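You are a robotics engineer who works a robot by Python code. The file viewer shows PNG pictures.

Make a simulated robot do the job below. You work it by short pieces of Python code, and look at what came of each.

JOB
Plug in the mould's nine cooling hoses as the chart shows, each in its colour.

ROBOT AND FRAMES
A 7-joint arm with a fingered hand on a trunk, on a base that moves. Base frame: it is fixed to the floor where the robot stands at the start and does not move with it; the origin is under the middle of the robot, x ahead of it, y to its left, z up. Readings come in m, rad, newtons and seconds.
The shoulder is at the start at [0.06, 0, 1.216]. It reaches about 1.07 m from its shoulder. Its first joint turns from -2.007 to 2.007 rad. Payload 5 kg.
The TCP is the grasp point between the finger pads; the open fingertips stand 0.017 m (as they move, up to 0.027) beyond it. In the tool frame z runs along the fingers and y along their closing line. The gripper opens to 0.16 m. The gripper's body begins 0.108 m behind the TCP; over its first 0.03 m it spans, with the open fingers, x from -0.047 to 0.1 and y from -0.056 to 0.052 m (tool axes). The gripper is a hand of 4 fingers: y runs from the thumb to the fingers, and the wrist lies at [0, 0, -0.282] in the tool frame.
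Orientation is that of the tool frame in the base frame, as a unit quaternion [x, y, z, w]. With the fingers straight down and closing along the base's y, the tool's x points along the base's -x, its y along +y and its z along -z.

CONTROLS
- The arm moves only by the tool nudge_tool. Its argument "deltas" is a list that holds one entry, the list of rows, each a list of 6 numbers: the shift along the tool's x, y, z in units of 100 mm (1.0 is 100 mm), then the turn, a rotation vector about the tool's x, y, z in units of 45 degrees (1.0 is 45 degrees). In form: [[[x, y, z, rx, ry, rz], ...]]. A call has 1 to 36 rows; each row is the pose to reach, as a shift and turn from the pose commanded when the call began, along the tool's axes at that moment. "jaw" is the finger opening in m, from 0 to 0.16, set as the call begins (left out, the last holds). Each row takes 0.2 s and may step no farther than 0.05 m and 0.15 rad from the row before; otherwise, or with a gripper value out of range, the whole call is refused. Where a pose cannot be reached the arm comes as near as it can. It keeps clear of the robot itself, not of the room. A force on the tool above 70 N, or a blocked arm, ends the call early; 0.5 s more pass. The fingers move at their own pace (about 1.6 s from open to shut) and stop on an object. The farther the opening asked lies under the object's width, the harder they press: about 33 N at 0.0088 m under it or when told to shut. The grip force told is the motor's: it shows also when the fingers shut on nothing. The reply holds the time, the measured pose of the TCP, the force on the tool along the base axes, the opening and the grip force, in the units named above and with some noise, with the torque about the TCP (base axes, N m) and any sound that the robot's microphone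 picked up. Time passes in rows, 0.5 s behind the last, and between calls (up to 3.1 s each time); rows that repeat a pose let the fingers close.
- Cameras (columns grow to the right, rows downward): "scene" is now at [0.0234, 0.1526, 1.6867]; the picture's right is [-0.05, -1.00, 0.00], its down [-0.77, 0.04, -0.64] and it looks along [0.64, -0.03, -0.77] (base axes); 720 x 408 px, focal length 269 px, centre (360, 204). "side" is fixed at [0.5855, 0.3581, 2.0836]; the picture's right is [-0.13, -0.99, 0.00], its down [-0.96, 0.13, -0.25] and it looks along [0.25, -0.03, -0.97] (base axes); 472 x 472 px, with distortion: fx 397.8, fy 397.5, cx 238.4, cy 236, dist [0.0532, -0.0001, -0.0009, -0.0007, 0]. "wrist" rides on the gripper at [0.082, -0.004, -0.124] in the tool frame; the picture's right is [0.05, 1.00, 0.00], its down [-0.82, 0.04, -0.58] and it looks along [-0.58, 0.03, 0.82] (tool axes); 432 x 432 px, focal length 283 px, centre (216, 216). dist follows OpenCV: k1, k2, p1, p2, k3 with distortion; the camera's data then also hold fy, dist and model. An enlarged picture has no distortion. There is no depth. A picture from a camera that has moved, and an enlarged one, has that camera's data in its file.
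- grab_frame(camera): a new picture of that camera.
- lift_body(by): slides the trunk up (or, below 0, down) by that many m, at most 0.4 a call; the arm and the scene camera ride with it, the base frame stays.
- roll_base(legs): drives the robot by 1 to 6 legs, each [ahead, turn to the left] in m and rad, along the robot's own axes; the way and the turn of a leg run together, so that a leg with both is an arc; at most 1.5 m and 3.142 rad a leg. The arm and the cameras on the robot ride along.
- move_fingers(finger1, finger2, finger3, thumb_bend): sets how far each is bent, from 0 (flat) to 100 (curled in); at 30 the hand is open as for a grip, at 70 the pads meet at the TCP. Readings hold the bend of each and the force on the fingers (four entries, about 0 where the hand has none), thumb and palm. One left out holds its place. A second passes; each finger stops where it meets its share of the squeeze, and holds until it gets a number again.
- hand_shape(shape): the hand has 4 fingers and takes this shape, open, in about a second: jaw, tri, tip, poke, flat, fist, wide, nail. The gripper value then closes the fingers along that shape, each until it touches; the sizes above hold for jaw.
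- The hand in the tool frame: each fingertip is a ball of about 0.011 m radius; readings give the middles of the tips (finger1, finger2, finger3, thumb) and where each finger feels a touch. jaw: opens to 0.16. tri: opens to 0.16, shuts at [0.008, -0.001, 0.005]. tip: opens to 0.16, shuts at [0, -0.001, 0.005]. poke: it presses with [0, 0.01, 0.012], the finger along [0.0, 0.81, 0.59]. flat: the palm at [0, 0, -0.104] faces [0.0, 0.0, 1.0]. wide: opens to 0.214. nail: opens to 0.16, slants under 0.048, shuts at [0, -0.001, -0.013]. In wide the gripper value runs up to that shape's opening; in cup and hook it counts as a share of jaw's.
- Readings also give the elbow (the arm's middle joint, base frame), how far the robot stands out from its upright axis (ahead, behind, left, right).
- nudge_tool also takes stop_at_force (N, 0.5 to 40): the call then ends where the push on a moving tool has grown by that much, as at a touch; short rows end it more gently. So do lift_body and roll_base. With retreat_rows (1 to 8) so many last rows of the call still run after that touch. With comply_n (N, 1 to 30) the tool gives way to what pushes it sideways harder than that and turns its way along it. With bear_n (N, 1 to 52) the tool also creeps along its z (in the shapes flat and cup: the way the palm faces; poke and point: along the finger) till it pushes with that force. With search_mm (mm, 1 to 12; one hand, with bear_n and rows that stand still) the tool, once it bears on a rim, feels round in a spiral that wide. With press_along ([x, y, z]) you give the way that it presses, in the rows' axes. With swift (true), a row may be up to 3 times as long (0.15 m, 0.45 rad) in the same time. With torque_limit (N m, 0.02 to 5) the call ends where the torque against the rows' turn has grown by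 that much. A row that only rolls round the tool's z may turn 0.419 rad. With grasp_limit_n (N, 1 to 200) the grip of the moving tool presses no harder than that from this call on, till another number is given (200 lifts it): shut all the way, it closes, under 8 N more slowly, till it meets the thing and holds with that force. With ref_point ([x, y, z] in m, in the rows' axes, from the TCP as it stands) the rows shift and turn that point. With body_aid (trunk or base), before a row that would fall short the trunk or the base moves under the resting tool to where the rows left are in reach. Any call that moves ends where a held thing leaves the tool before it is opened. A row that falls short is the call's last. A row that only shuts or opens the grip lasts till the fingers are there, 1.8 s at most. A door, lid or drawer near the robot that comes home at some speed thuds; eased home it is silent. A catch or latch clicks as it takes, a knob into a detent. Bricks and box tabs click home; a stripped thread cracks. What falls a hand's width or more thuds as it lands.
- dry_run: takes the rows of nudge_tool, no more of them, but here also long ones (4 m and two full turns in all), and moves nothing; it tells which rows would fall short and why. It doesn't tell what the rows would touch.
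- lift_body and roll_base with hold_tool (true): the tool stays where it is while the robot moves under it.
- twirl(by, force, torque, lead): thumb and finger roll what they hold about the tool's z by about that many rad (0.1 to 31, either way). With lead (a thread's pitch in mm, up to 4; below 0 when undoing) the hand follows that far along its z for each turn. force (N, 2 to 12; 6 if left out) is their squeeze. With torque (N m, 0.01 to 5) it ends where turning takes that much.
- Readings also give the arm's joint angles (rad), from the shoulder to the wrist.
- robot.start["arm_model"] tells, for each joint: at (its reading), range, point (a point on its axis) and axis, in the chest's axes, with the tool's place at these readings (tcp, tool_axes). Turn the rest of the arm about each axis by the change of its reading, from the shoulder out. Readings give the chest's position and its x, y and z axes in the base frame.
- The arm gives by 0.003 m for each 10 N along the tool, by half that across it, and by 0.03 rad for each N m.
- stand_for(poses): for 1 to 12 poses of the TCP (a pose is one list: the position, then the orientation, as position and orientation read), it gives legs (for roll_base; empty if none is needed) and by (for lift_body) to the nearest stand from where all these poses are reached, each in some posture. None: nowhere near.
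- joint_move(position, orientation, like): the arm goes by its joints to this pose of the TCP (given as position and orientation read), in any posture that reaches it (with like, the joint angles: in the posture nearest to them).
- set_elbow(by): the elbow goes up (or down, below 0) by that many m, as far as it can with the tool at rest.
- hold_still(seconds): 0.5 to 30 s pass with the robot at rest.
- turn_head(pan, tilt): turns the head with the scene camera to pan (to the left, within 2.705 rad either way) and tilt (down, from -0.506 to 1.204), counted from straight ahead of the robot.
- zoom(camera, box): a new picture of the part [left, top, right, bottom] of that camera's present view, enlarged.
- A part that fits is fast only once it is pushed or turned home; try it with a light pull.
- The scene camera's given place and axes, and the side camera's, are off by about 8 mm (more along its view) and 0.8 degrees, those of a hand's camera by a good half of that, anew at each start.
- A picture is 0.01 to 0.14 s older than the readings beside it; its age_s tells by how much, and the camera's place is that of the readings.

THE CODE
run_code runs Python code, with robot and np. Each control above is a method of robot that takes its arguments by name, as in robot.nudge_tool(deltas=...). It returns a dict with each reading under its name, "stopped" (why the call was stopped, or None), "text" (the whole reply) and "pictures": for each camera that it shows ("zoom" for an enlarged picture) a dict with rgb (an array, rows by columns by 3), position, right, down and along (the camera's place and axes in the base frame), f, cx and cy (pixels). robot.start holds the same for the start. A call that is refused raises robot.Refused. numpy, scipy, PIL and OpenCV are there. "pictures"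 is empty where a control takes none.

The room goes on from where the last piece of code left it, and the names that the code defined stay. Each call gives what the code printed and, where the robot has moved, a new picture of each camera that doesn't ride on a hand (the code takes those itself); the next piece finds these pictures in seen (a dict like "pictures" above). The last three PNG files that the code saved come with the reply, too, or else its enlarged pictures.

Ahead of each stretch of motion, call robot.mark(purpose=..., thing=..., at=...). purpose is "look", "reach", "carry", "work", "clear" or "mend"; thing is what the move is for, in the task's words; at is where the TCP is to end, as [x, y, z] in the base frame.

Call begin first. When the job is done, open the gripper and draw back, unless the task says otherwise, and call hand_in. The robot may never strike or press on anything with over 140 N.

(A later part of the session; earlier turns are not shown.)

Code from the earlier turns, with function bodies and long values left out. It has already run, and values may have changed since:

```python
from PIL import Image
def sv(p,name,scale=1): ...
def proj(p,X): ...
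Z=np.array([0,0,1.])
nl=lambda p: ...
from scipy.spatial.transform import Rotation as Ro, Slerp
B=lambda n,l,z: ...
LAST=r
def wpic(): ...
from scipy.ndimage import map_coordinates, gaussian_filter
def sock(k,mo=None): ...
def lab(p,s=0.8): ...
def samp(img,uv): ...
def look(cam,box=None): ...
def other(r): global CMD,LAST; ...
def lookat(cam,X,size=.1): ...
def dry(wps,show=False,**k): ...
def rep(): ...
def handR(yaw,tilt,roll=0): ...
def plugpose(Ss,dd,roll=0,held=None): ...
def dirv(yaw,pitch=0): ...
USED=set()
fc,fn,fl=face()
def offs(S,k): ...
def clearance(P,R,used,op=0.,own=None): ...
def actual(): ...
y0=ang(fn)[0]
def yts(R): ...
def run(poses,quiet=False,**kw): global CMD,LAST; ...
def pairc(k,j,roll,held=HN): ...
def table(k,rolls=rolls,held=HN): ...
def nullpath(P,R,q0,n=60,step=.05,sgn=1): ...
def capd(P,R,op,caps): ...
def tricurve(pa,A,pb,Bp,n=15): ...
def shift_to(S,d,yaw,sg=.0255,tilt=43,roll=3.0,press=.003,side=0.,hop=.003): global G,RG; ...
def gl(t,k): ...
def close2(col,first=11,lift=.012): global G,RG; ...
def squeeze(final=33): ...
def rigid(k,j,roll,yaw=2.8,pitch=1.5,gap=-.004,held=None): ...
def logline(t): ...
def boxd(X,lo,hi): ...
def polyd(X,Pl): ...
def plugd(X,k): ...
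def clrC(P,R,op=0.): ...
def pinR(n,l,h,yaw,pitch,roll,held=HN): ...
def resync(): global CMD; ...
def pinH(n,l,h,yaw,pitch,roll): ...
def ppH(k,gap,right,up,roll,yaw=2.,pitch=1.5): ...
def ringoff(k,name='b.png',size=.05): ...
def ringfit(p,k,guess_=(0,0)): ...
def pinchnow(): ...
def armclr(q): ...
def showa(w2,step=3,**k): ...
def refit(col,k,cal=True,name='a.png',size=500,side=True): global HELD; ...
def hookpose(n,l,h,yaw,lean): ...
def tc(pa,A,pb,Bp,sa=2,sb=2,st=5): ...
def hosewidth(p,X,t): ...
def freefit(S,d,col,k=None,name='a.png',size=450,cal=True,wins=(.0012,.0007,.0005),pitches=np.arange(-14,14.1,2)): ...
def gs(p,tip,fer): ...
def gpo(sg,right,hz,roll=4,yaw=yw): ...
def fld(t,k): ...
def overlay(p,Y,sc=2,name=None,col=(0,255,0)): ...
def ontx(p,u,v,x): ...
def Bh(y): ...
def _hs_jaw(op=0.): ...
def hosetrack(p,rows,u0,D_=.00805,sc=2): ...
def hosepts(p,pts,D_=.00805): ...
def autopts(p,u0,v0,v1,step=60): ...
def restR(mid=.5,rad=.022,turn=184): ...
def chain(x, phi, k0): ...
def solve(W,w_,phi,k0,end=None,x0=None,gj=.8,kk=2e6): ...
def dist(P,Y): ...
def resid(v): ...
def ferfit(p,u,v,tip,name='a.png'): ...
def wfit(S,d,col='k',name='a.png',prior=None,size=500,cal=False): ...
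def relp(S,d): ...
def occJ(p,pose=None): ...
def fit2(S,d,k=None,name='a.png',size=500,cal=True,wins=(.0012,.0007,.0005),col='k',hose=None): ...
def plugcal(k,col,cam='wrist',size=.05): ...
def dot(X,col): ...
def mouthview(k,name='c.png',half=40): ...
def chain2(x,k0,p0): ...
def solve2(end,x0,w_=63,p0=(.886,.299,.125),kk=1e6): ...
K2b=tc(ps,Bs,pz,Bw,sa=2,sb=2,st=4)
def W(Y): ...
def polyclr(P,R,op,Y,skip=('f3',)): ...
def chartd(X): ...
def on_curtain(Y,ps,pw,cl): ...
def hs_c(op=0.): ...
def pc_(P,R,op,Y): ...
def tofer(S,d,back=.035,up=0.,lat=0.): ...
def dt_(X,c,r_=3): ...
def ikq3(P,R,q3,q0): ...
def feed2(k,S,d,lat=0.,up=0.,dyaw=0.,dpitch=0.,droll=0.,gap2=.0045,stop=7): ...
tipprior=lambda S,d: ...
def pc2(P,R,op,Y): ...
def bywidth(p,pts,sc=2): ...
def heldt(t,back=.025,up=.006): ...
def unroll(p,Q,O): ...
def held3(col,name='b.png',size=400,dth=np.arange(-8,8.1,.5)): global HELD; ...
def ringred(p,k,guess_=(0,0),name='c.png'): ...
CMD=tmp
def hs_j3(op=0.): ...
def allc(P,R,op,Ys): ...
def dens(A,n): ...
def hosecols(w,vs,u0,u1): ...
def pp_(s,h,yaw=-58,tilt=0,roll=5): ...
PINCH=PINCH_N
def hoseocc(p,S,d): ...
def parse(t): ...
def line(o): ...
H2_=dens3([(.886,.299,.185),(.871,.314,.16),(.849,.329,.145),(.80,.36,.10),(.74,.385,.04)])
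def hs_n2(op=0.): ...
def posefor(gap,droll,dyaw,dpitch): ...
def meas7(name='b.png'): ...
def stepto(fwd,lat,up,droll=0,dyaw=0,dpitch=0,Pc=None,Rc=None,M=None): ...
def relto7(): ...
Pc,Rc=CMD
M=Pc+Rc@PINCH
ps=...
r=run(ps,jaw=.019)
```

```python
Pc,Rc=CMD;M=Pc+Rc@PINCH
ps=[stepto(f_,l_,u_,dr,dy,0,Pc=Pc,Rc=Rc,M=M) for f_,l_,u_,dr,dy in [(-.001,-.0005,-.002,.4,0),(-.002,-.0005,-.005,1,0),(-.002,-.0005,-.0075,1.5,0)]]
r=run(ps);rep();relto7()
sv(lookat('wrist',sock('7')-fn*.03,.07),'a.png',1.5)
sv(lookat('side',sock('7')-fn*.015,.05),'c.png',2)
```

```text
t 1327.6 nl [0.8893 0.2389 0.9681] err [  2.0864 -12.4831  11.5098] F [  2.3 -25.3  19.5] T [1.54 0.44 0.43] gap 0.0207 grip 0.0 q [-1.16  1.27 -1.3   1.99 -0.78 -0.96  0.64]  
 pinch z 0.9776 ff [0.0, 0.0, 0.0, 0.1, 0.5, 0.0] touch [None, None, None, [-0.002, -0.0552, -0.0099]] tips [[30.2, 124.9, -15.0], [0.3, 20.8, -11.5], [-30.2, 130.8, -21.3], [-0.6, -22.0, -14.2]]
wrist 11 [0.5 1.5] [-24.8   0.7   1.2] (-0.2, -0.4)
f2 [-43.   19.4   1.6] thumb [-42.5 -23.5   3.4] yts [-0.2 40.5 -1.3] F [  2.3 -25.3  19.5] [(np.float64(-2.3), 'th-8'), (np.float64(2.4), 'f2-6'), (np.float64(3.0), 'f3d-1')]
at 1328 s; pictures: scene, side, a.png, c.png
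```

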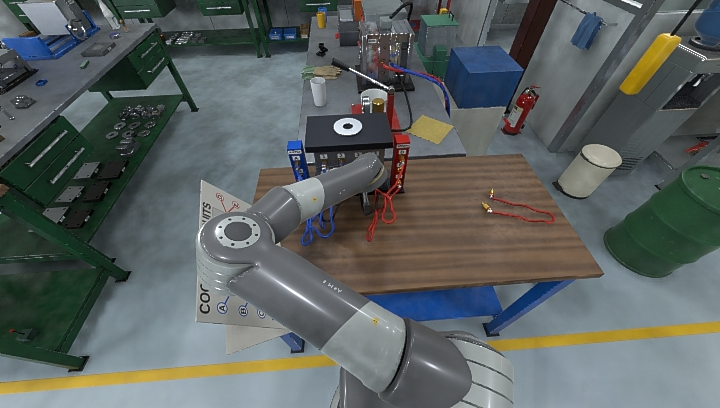

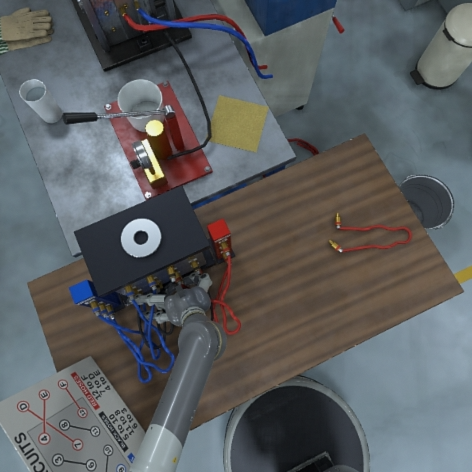

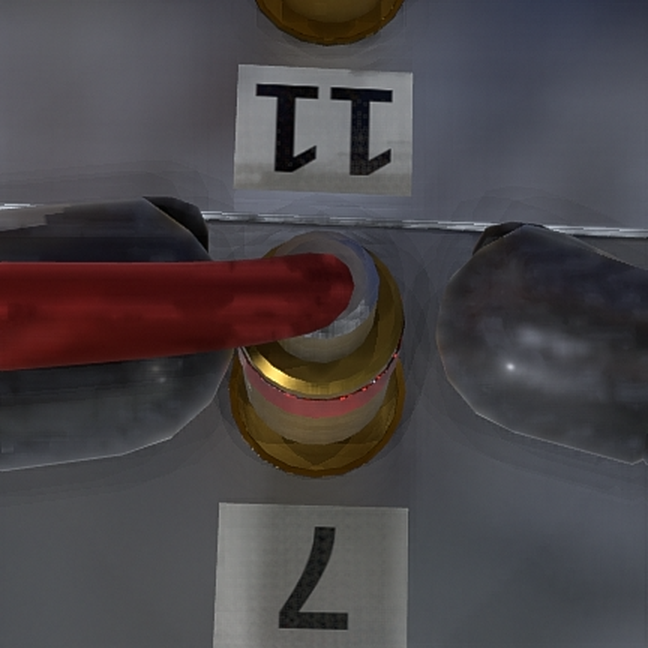

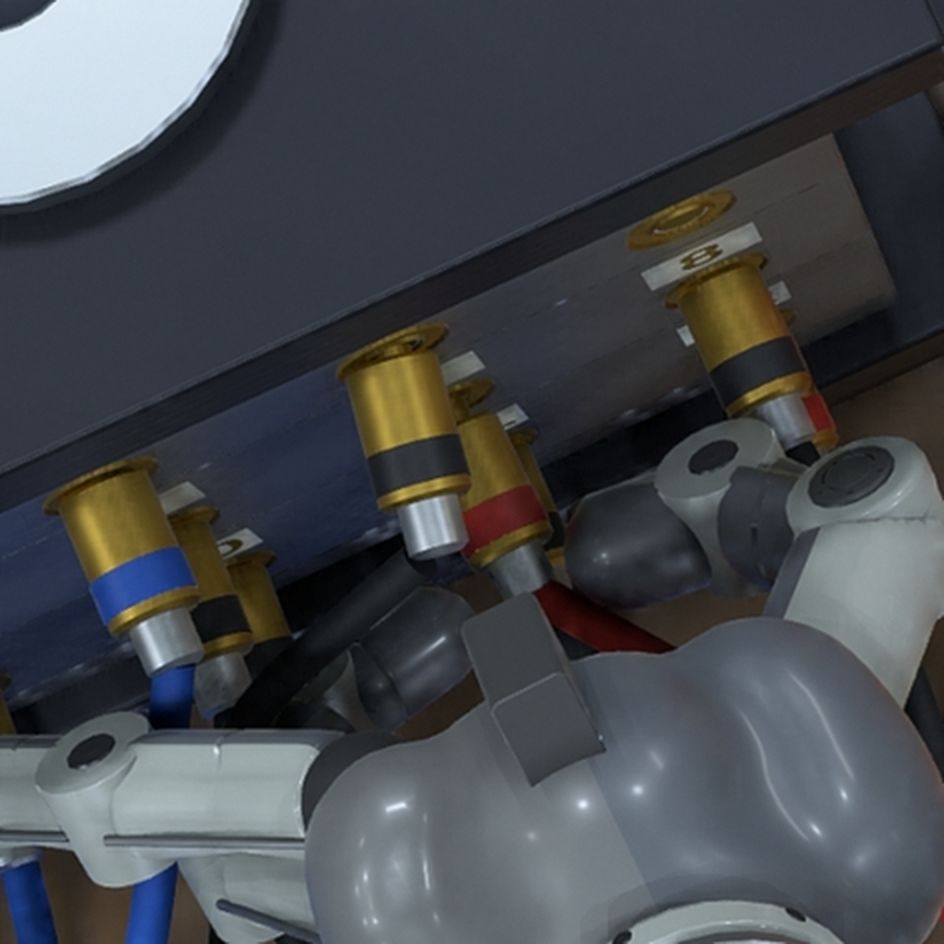

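```python
Pc,Rc=CMD
r=run([(Pc-fl*.002+Z*.0005,Rc),(Pc-fl*.004+Z*.001,Rc)],jaw=.003,grasp_limit_n=28);rep()
r=other(robot.move_fingers(finger1=0,finger3=0));rep();relto7()
sv(lookat('wrist',sock('7')-fn*.03,.07),'a.png',1.5)
sv(lookat('side',sock('7')-fn*.015,.05),'c.png',2)
```

```text
t 1328.7 nl [0.8884 0.2423 0.9669] err [ 1.1306 -5.012   9.3098] F [ -1.8 -15.3  19. ] T [1.39 0.36 0.56] gap 0.009 grip 28.3 q [-1.16  1.27 -1.3   1.99 -0.78 -0.96  0.62]  
 pinch z 0.9763 ff [0.0, 26.2, 0.0, 0.0, 19.6, 0.0] touch [None, [-0.006, 0.0044, -0.0018], None, [-0.006, -0.0135, -0.0004]] tips [[30.2, 119.2, -9.9], [-0.1, 12.6, -11.9], [-29.5, 119.3, -9.4], [0.4, -20.9, -13.0]]
 pinch z 0.9764 ff [0.1, 31.7, 0.1, 0.2, 21.1, 0.0] touch [None, [-0.0055, 0.0049, -0.0015], None, [-0.0048, -0.0114, -0.0015]] tips [[29.5, 122.2, -11.3], [-0.1, 11.8, -10.6], [-30.1, 124.9, -15.3], [-0.5, -20.1, -13.5]]
wrist 11 [0.5 1.5] [-24.2   0.5   0.9] (-0.6, -0.4)
f2 [-43.8  12.7   0.1] thumb [-44.1 -19.3   2. ] yts [-0.1 40.6 -1.5] F [ -2.6 -14.3  19.4] [(np.float64(4.8), 'f3d-1'), (np.float64(5.6), 'th-8'), (np.float64(7.4), 'f2-6')]
at 1330 s; pictures: scene, side, a.png, c.png
```

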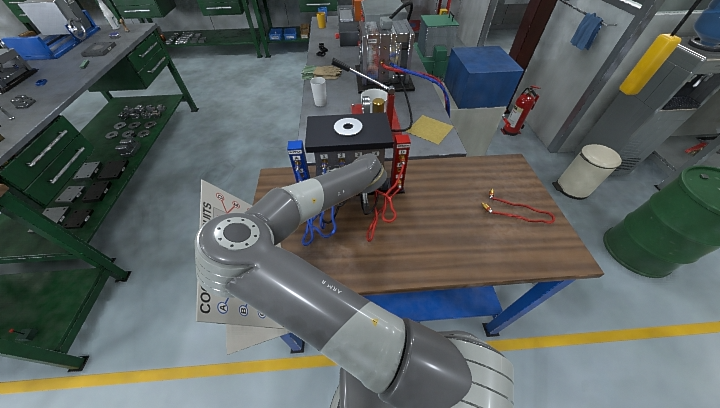

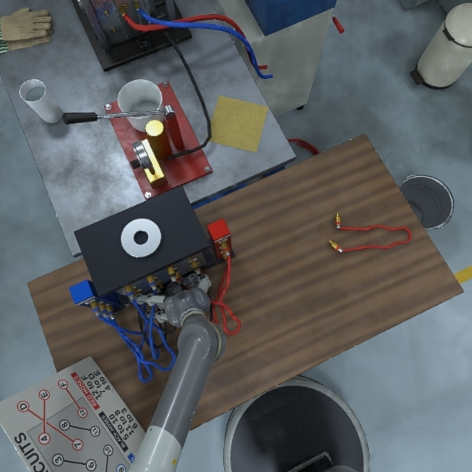

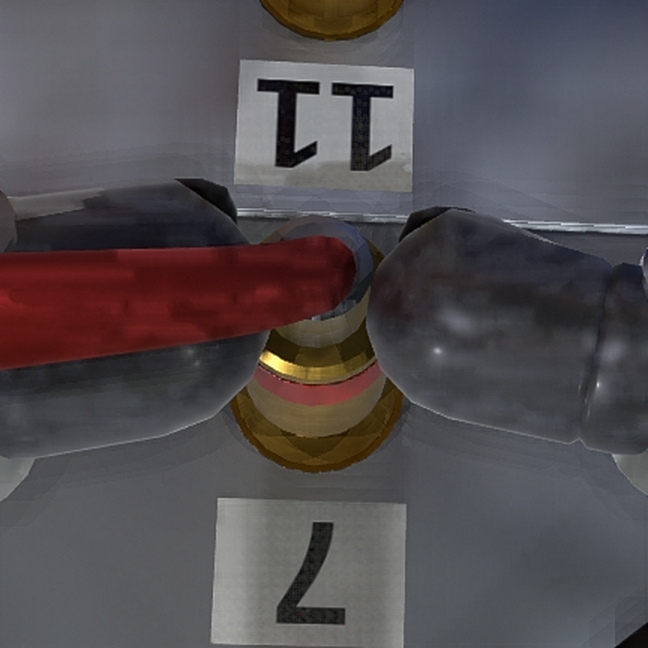

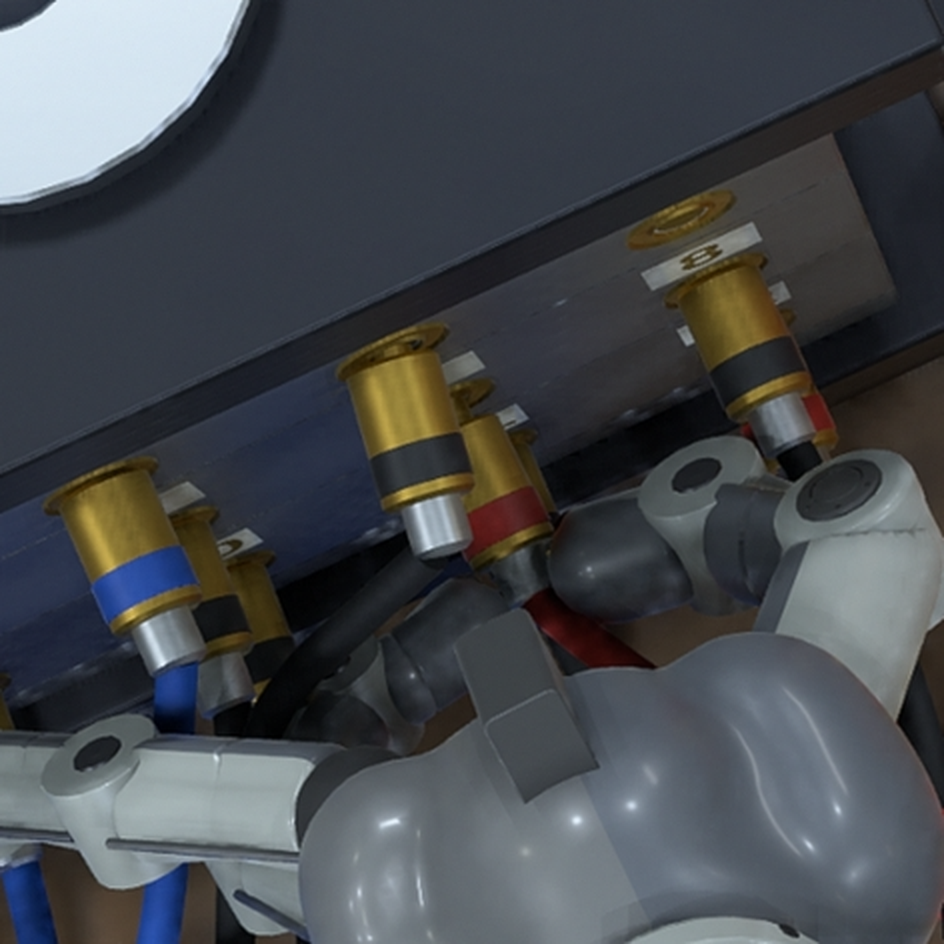

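```python
robot.mark(purpose='work',thing='red plug into port 7',at=(CMD[0]+fn*.008).tolist())
Pc,Rc=CMD;M=Pc+Rc@PINCH
ps=[stepto(f_,l_,u_,0,dy,0,Pc=Pc,Rc=Rc,M=M) for f_,l_,u_,dy in [(.001,.003,0,0),(.005,.003,.0005,0),(.010,.0025,.001,-.3),(.015,.002,.0012,-.6),(.020,.0015,.0012,-.9),(.023,.001,.0012,-1)]]
r=run(ps);rep();print(r.get('heard'));relto7()
sv(lookat('wrist',sock('7')-fn*.03,.07),'a.png',1.5)
sv(lookat('side',sock('7')-fn*.015,.05),'c.png',2)
```

```text
t 1331.6 nl [0.8969 0.241  0.9664] err [-13.3889  -7.0505   7.6098] F [-35.7 -15.6  13.5] T [ 0.86 -0.26  1.35] gap 0.1354 grip 31.1 q [-1.14  1.29 -1.3   1.95 -0.8  -0.96  0.63]  
 pinch z 0.9780 ff [0.1, 32.3, 0.0, 0.1, 30.4, 0.0] touch [None, [-0.0039, 0.0049, -0.0042], None, [-0.0057, -0.0121, -0.0025]] tips [[30.3, 126.9, -16.3], [0.4, 12.1, -12.1], [-29.4, 126.7, -16.9], [-0.5, -20.1, -13.5]]
None
wrist 11 [1.5 3.5] [-24.1   1.7   2.5] (-0.1, -0.5)
f2 [-35.5  12.3   0. ] thumb [-33.7 -19.8   1.7] yts [ 1.2 40.7 -2.6] F [-35.7 -15.6  13.5] [(np.float64(1.5), 'f3d-1'), (np.float64(4.2), 'th-8'), (np.float64(4.3), 'f2-6')]
at 1332 s; pictures: scene, side, a.png, c.png
```

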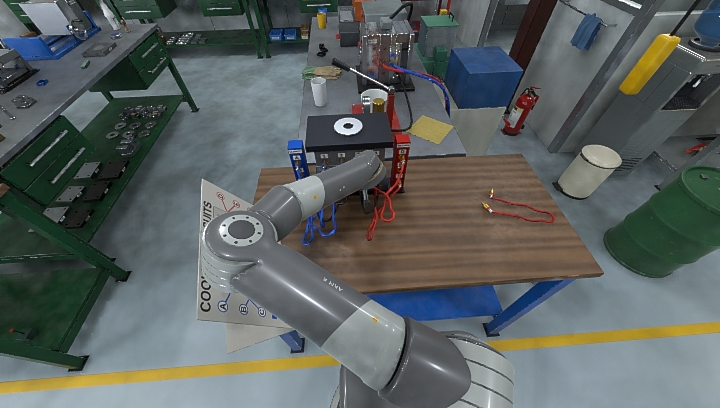

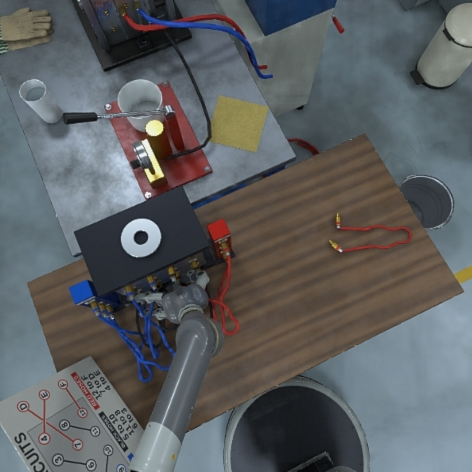

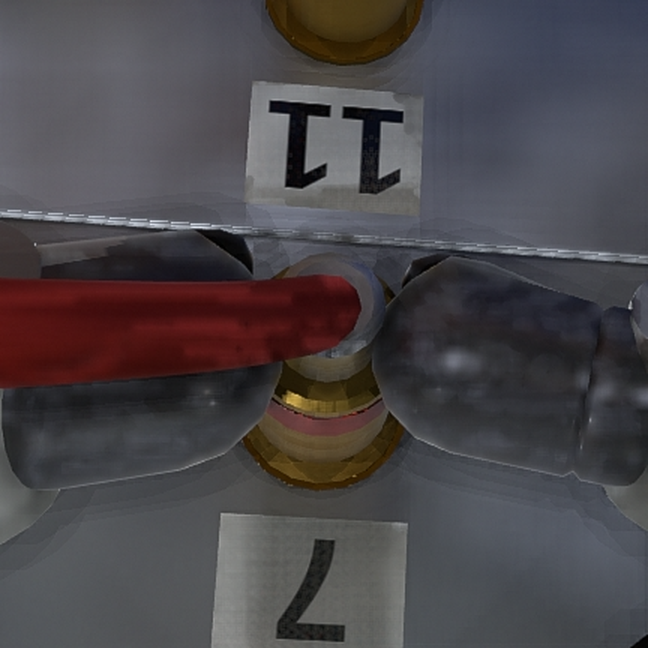

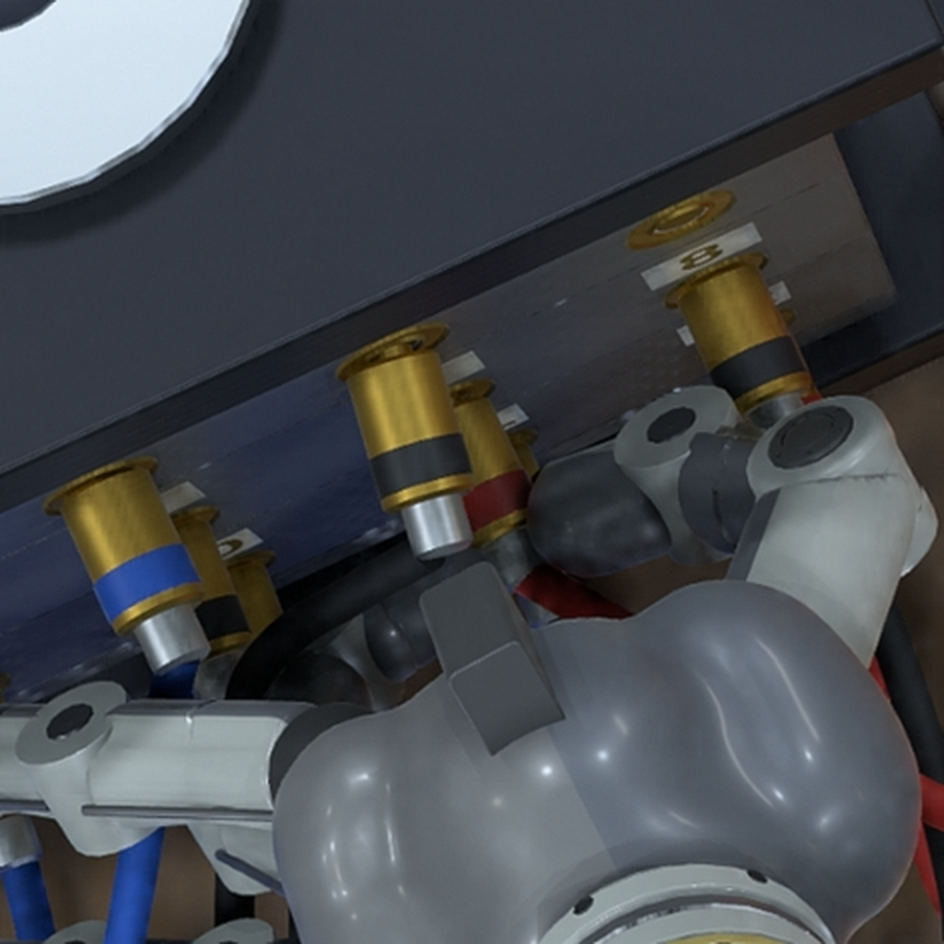

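```python
Pc,Rc=CMD;M=Pc+Rc@PINCH
ps=[stepto(f_,l_,u_,0,dy,0,Pc=Pc,Rc=Rc,M=M) for f_,l_,u_,dy in [(.003,-.0007,.0002,-.2),(.006,-.0012,.0004,-.4),(.009,-.0016,.0006,-.6)]]
r=run(ps);rep();print(r.get('heard'));relto7()
sv(lookat('wrist',sock('7')-fn*.03,.07),'a.png',1.5)
sv(lookat('side',sock('7')-fn*.015,.05),'c.png',2)
```

```text
t 1332.5 nl [0.9012 0.2417 0.9682] err [-18.0716  -4.6225   8.8098] F [-46.6 -14.6  13.7] T [ 0.61 -0.41  1.79] gap 0.1369 grip 35.9 q [-1.13  1.29 -1.3   1.94 -0.8  -0.95  0.62]  {'heard': 'snap'}
 pinch z 0.9778 ff [0.0, 36.9, 0.0, 0.1, 33.8, 0.0] touch [None, [-0.0033, 0.0062, -0.0058], None, [-0.0054, -0.0108, -0.0052]] tips [[29.7, 128.9, -19.2], [-0.5, 13.0, -13.1], [-29.4, 126.7, -16.9], [-0.7, -19.5, -13.9]]
snap
wrist 11 [0.5 2. ] [-25.    0.5   1.7] (-0.8, -1.0)
f2 [-30.8  13.7   2.4] thumb [-28.8 -18.7   3.5] yts [ 1.6 40.8 -3.2] F [-46.6 -14.6  13.7] [(np.float64(1.9), 'th-8'), (np.float64(2.3), 'f3d-1'), (np.float64(2.5), 'f3-2')]
at 1333 s; pictures: scene, side, a.png, c.png
```

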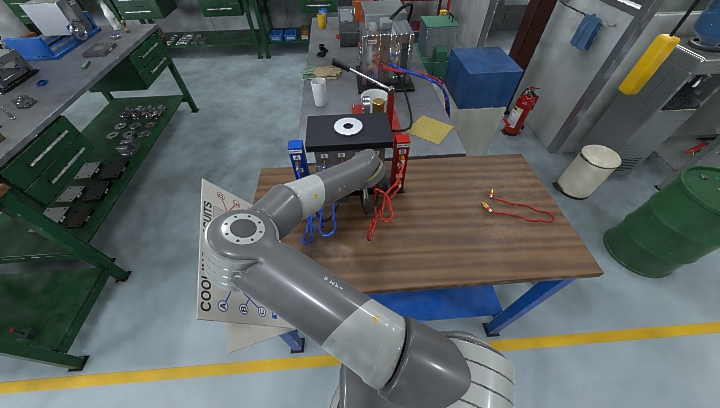

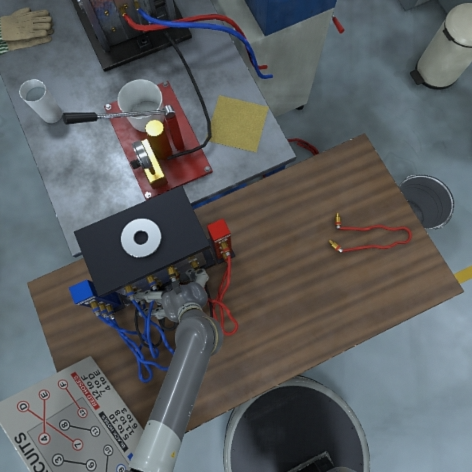

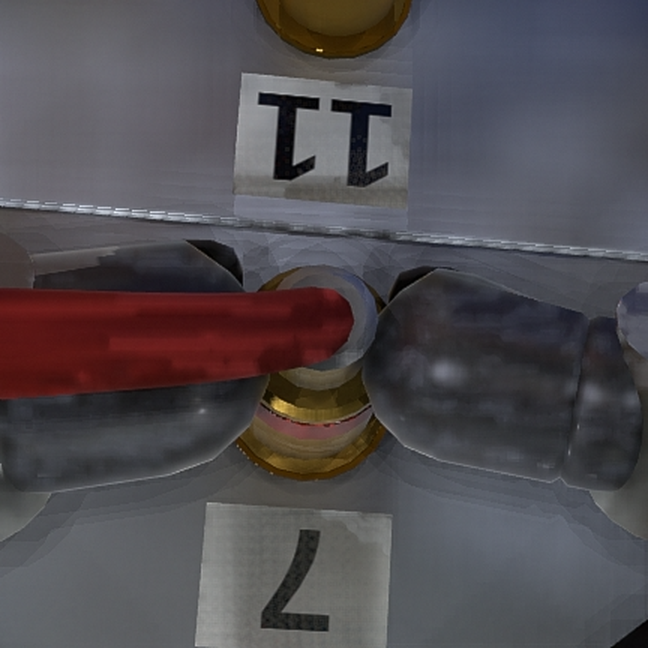

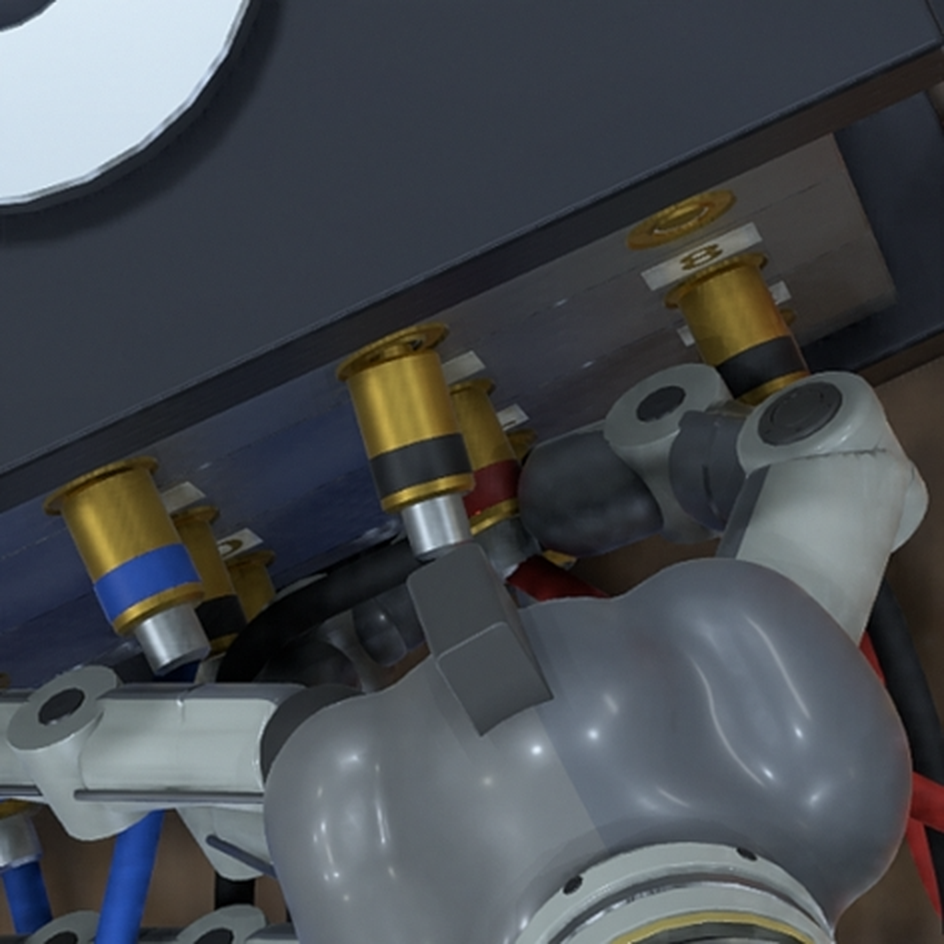

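```python
USED.add('7');Pc,Rc=CMD;print(nl(Pc),yts(Rc))
Re=handR(1.0,41,-3.5)
sl=Slerp([0,1],Ro.from_matrix([Rc,Re]))
W_=[(B(.909,.246,.960),0),(B(.899,.246,.961),.1),(B(.891,.245,.964),.3),(B(.884,.241,.970),.6),(B(.878,.233,.978),.9),(B(.873,.221,.982),1),(B(.868,.208,.983),1)]
ps=[(p,sl(a).as_matrix()) for p,a in W_]
robot.mark(purpose='clear',thing='red plug in port 7',at=ps[-1][0].tolist())
r=run(ps[:1]);r=run([ps[0]]+ps[1:],jaw=.014);rep()
w=wpic();sv(w,'a.png',1.5)
sv(lookat('side',sock('7')-fn*.015,.05),'c.png',2);sv(look('side',[120,220,260,360]),'b.png',1.6)
```

```text
[0.9193 0.2464 0.9594] (np.float64(-1.4), np.float64(40.4), np.float64(-3.4))
t 1333.2 nl [0.9008 0.2418 0.9683] err [-8.2005 -4.2293  8.3   ] F [-23.6 -14.2  15.5] T [ 0.6  -0.25  1.79] gap 0.1369 grip 29.8 q [-1.14  1.29 -1.3   1.95 -0.79 -0.95  0.61]  
t 1335.3 nl [0.8684 0.2128 0.9819] err [ 0.3524  4.7785 -1.1   ] F [-0.5  1.3  1.3] T [0.05 0.02 0.04] gap 0.0177 grip 0.1 q [-1.17  1.26 -1.34  2.08 -0.75 -1.02  0.55]  
 pinch z 0.9916 ff [0.1, 0.1, 0.0, 0.2, 0.0, 0.0] touch None tips [[29.5, 122.2, -12.2], [0.3, 24.7, -9.1], [-30.2, 124.4, -15.0], [-0.5, -18.4, -14.7]]
at 1336 s; pictures: scene, side, a.png, c.png, b.png
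```

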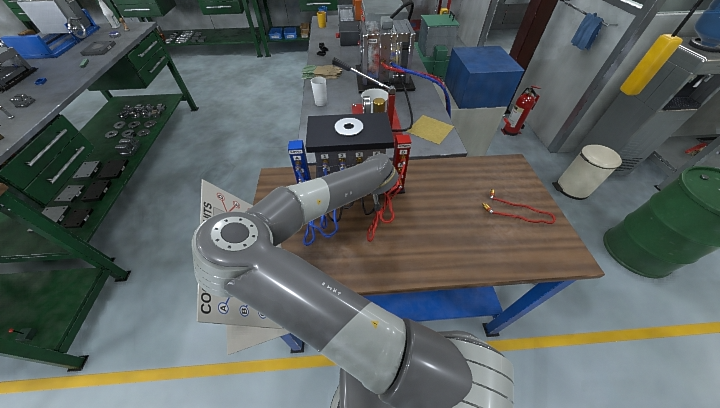

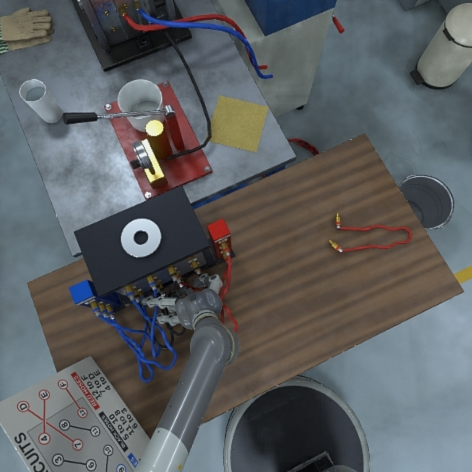

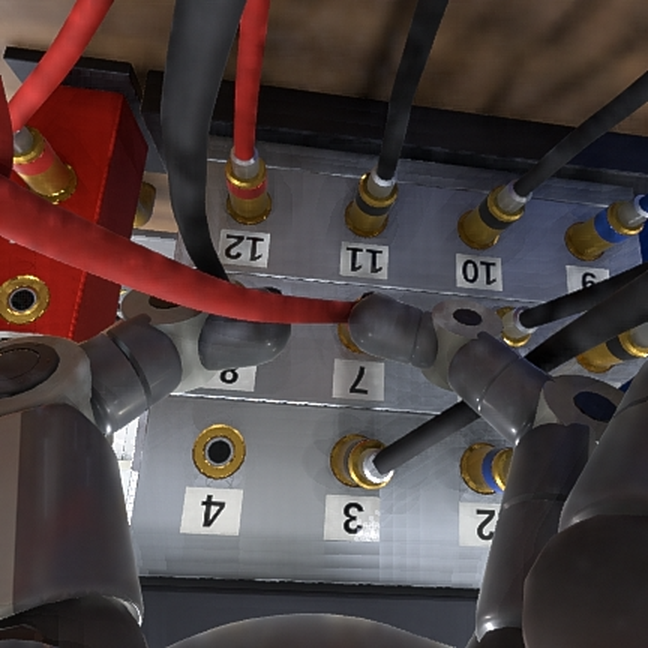

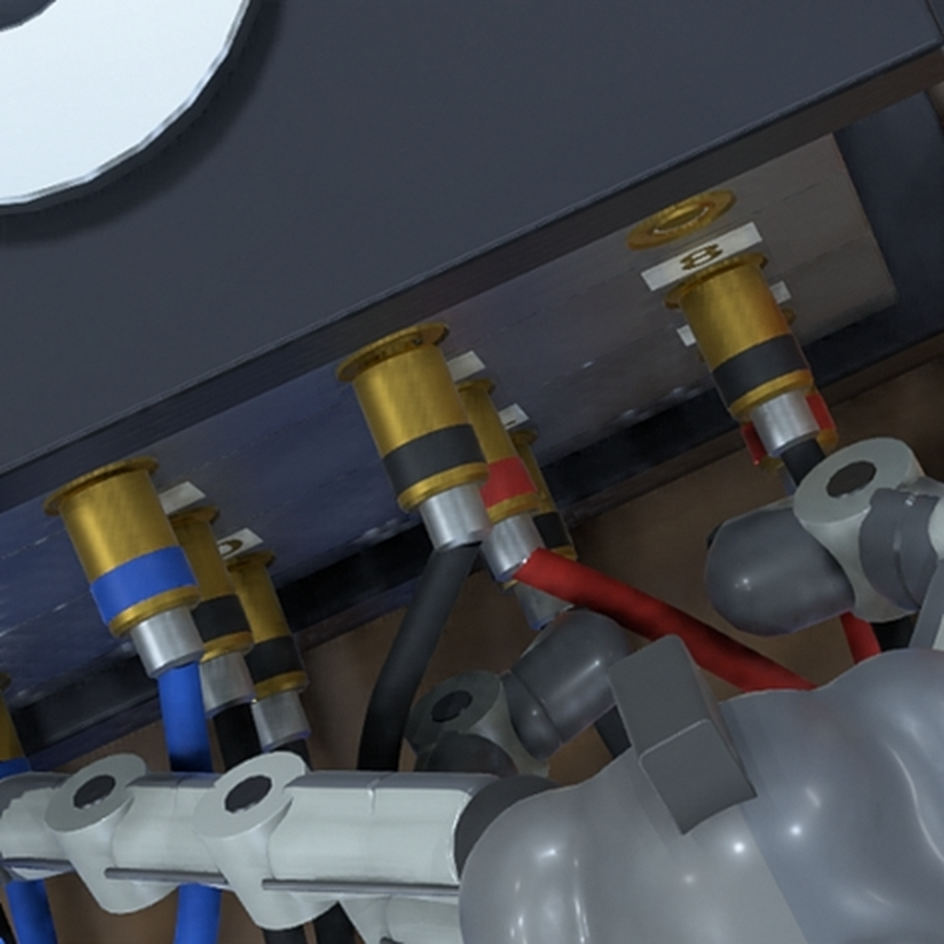

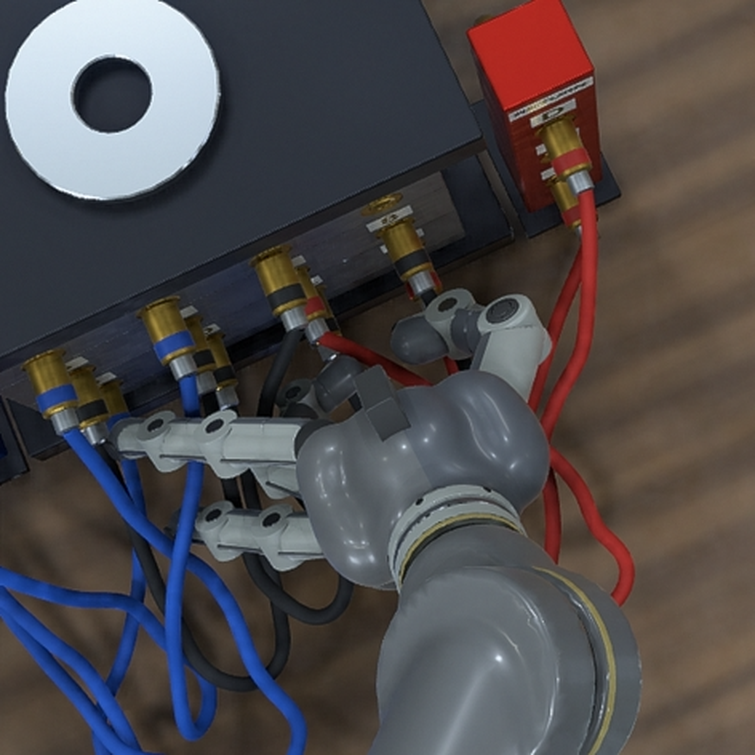

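```python
wps=[(B(.85,.187,.992),Re),(B(.825,.175,1.05),Re),(B(.79,.16,1.11),Re)]
ps=dry(wps,vmax=.022,rad=.02)
r=run(ps);rep()
w=wpic();sv(w,'a.png',2)
sv(look('side',[100,210,280,390]),'b.png',2)
sv(lookat('side',sock('7')-fn*.015,.05),'c.png',2)
```

```text
t 1338.1 nl [0.7901 0.1631 1.1093] err [ 0.0811  3.136  -0.7   ] F [-0.6  0.7 -0.1] T [-0.01  0.01  0.01] gap 0.0137 grip 0.0 q [-1.32  1.05 -1.67  2.28 -1.02 -1.16  0.58]  
 pinch z 1.1192 ff [0.0, 0.0, 0.0, 0.0, 0.0, 0.0] touch None tips [[30.3, 124.3, -14.9], [0.1, 16.9, -12.4], [-30.8, 121.9, -11.9], [0.6, -20.4, -14.3]]
at 1338 s; pictures: scene, side, a.png, b.png, c.png
```

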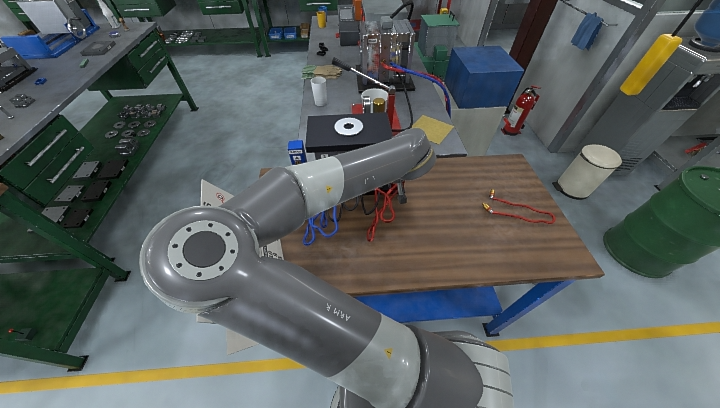

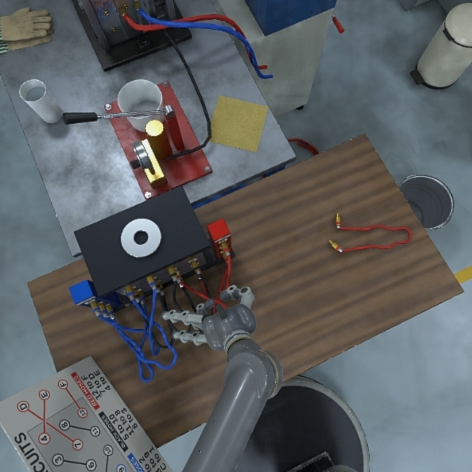

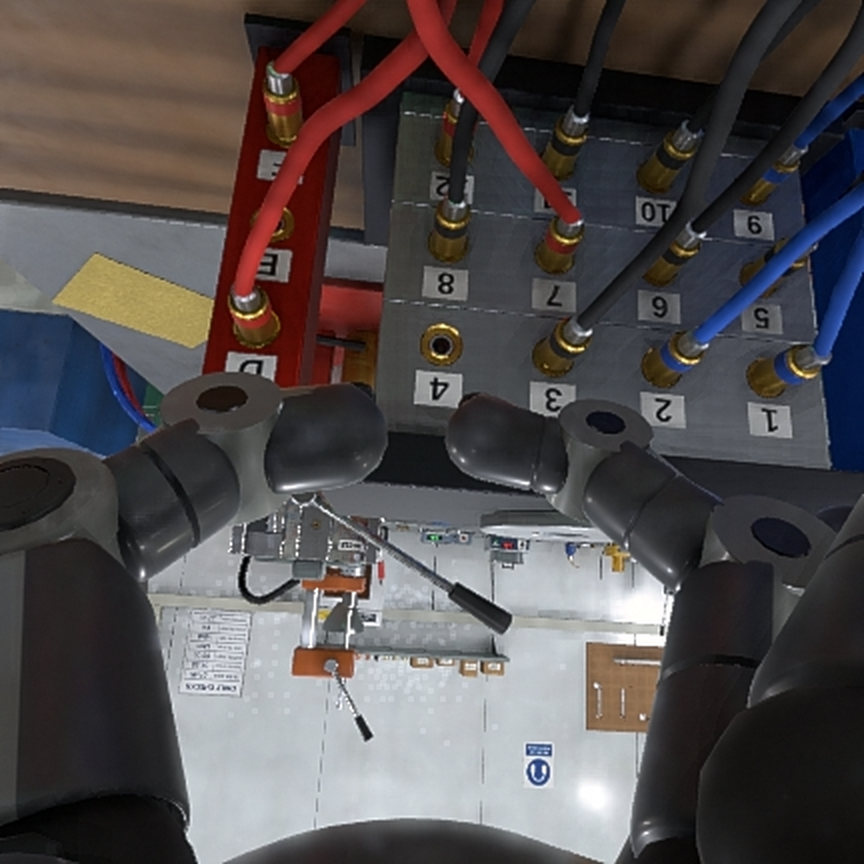

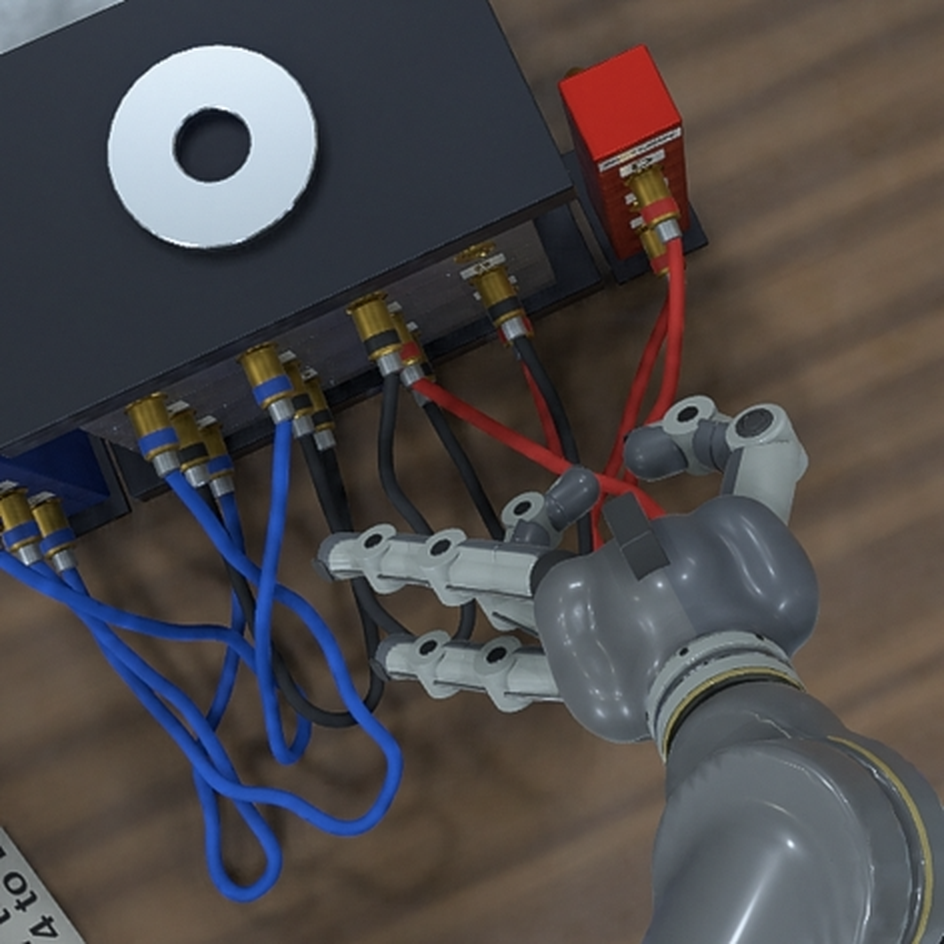

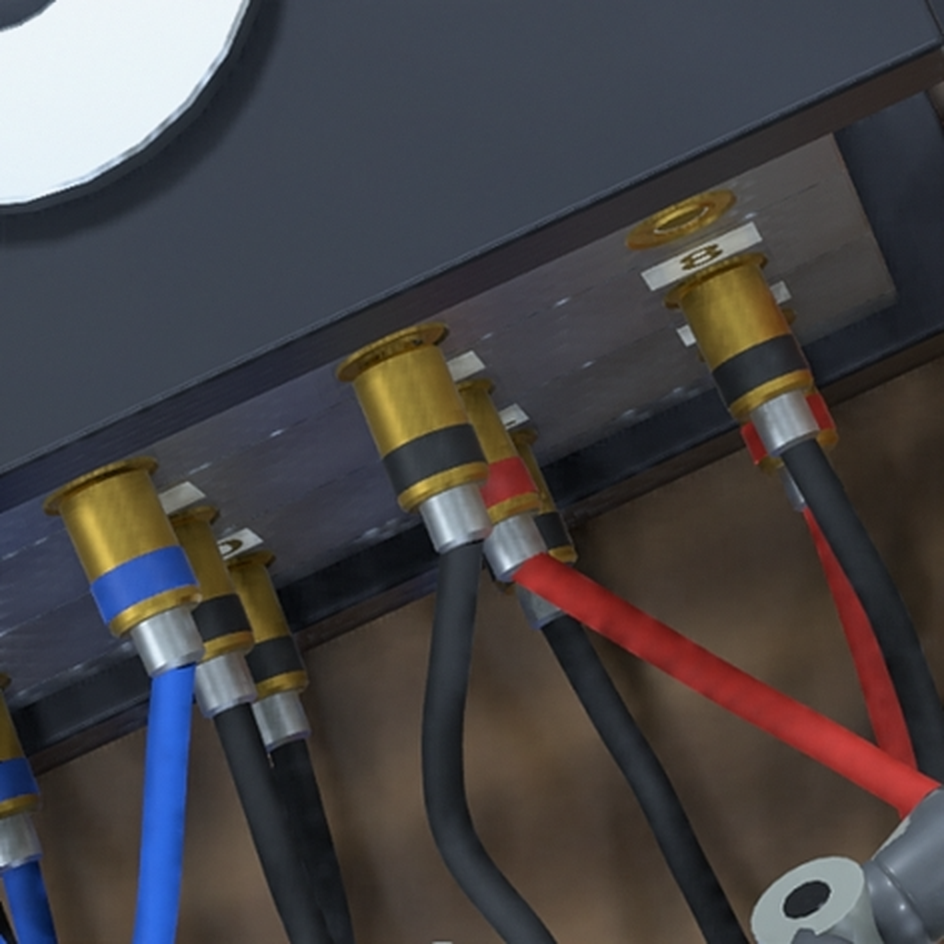

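```python
COLS={'A':'b','B':'b','C':'b','1':'b','2':'b','9':'b','5':'k','10':'k','11':'k','8':'k','6':'k','3':'k','12':'r','F':'r','7':'r','D':'r','4':'r','E':'r'}
def depth(k,cam='side',n=3):
    out=[]
    for i in range(n):
        ps=lookat(cam,sock(k)-fn*.018,.07);Lb=lab(ps);a=np.arange(-.004,.046,5e-5)
        o=np.array(ps['position'])-sock(k);o-=fn*(o@fn);o/=np.linalg.norm(o);sdv=np.cross(fn,o)
        pr=np.mean([samp(Lb,proj(ps,sock(k)-a[:,None]*fn+(o*np.cos(t)+sdv*np.sin(t))*.0089)) for t in np.linspace(-.45,.45,7)],0)
        b=gaussian_filter(pr[:,2]-(pr[:,1]*1.5 if COLS[k]=='r' else 0),3);g=np.gradient(b)
        m=(a>.013)&(a<.024);e1=a[m][g[m].argmin()];m=(a>e1+.005)&(a<e1+.011);e2=a[m][g[m].argmax()];out.append((e1-.017,e2-.025))
    return (np.mean(out,0)*1e3).round(2)
for k in ('A','1','2','3','8','7','D'): print(k,depth(k),depth(k,'wrist'))
im=np.hstack([lookat('wrist',sock(k)-fn*.012,.04)['rgb'] for k in ('2','3','7')]);Image.fromarray(im).save('a.png')
```

```text
A [0.15 0.25] [3.47 3.62]
1 [0.25 0.33] [0.37 1.22]
2 [0.45 0.55] [-0.65 -0.15]
3 [2.25 2.1 ] [1.83 4.  ]
8 [0.7  0.52] [-1.6  -1.05]
7 [ 1.35 -0.2 ] [-3.35 -3.2 ]
D [0.3  0.35] [-3.95 -2.68]
at 1338 s; pictures: a.png
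```

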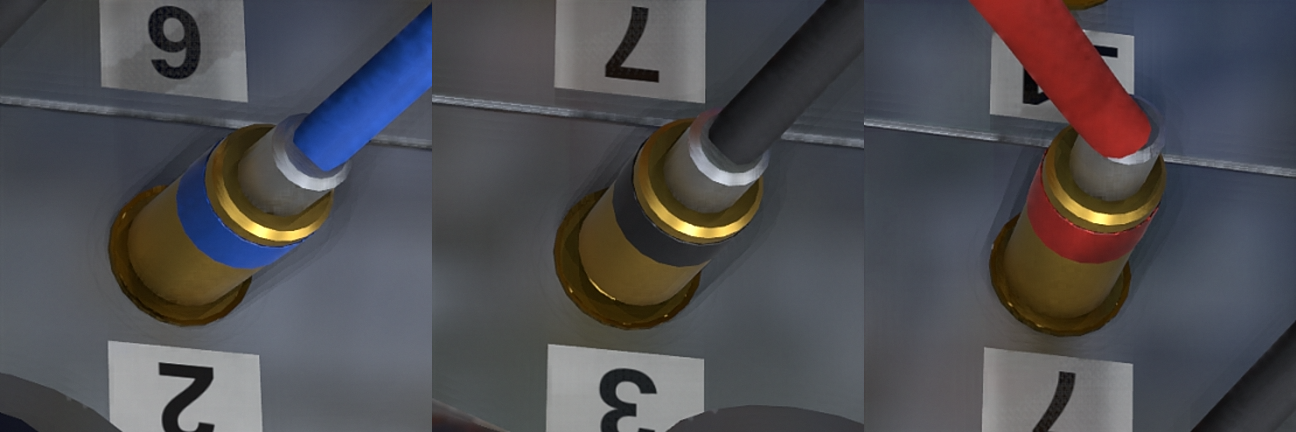

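```python
w=wpic();so=look('side',[100,210,280,390])
Y3=tc(w,[(583,330),(630,280),(675,228),(700,180),(725,100),(760,25)],so,[(391,372),(386,420),(386,470),(402,505),(428,535)],st=12)
Y7=tc(w,[(574,218),(530,160),(490,105),(440,45),(420,0)],so,[(415,382),(480,420),(560,465),(625,488),(660,515)],st=12)
YD=tc(w,[(245,290),(262,230),(290,170),(320,120),(370,88),(420,45)],so,[(675,238),(677,300),(674,370),(655,420),(625,470)],st=12)
res=[]
for t in (25,35,45,55):
  for roll in (0,10,20,30,40,50,60,70):
    P,R=plugpose(sock('3')+fn*.006,dirv(y0,0),roll,held=heldt(t,.037,0))
    c=clearance(P,R,USED,.003,own='3');res.append((round(c[0][0]*1e3,1),t,roll,str(c[0][1]),[pc2(P,R,.003,Y) for Y in (Y3[3:],Y7,YD,K2b,H2_)]))
res.sort(reverse=True)
for x in res[:12]: print(x)
```

```text
[[0.8855 0.2406 0.186  2.764 ]
 [0.8671 0.2555 0.167  0.0664]
 [0.847  0.267  0.1507 0.0167]
 [0.8222 0.266  0.1387 0.0655]
 [0.8097 0.2659 0.1202 5.3282]]
[[0.8801 0.2331 0.1307 0.0548]
 [0.8389 0.2052 0.1427 0.0456]
 [0.8114 0.1859 0.1492 0.0936]
 [0.7972 0.1716 0.1472 0.0834]
 [0.7824 0.1586 0.1491 0.0213]]
[[0.8862 0.0835 0.1823 0.791 ]
 [0.8714 0.0908 0.16   0.0076]
 [0.841  0.106  0.1529 0.0346]
 [0.8231 0.1196 0.1427 0.0788]
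 [0.807  0.1387 0.1406 0.1395]]
(np.float64(15.8), 55, 40, 'f3-top', [(7, 'f2'), (19, 'th'), (40, 'th'), (15, 'th'), (23, 'f2d')])
(np.float64(14.4), 35, 50, 'th-8', [(6, 'th'), (14, 'thd'), (40, 'th'), (9, 'th'), (32, 'f2d')])
(np.float64(14.1), 55, 50, 'th-8', [(6, 'th'), (10, 'th'), (33, 'th'), (8, 'th'), (30, 'f2d')])
(np.float64(14.0), 45, 50, 'th-8', [(6, 'th'), (14, 'thd'), (36, 'th'), (8, 'th'), (31, 'f2d')])
(np.float64(13.9), 25, 50, 'f2d-top', [(7, 'th'), (14, 'thd'), (43, 'th'), (10, 'th'), (33, 'f2')])
(np.float64(12.9), 45, 40, 'f3-top', [(7, 'f2'), (20, 'thd'), (45, 'th'), (17, 'th'), (24, 'f2d')])
(np.float64(10.2), 55, 60, 'th-8', [(5, 'th'), (2, 'th'), (26, 'th'), (0, 'th'), (37, 'f2')])
(np.float64(10.0), 35, 40, 'f3-top', [(6, 'f2'), (20, 'thd'), (48, 'th'), (18, 'th'), (25, 'f2d')])
(np.float64(7.6), 45, 60, 'th-8', [(5, 'th'), (7, 'thd'), (27, 'th'), (0, 'th'), (37, 'f2')])
(np.float64(6.7), 25, 40, 'f3-top', [(6, 'f2'), (21, 'thd'), (51, 'th'), (19, 'th'), (26, 'f2d')])
(np.float64(6.0), 55, 70, 'thd-7', [(4, 'th'), (-7, 'th'), (17, 'palm'), (0, 'th'), (40, 'f2')])
(np.float64(5.6), 35, 60, 'th-8', [(5, 'th'), (8, 'thd'), (31, 'th'), (-1, 'th'), (37, 'f2')])
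at 1338 s; pictures: 5805_zoom.png
```

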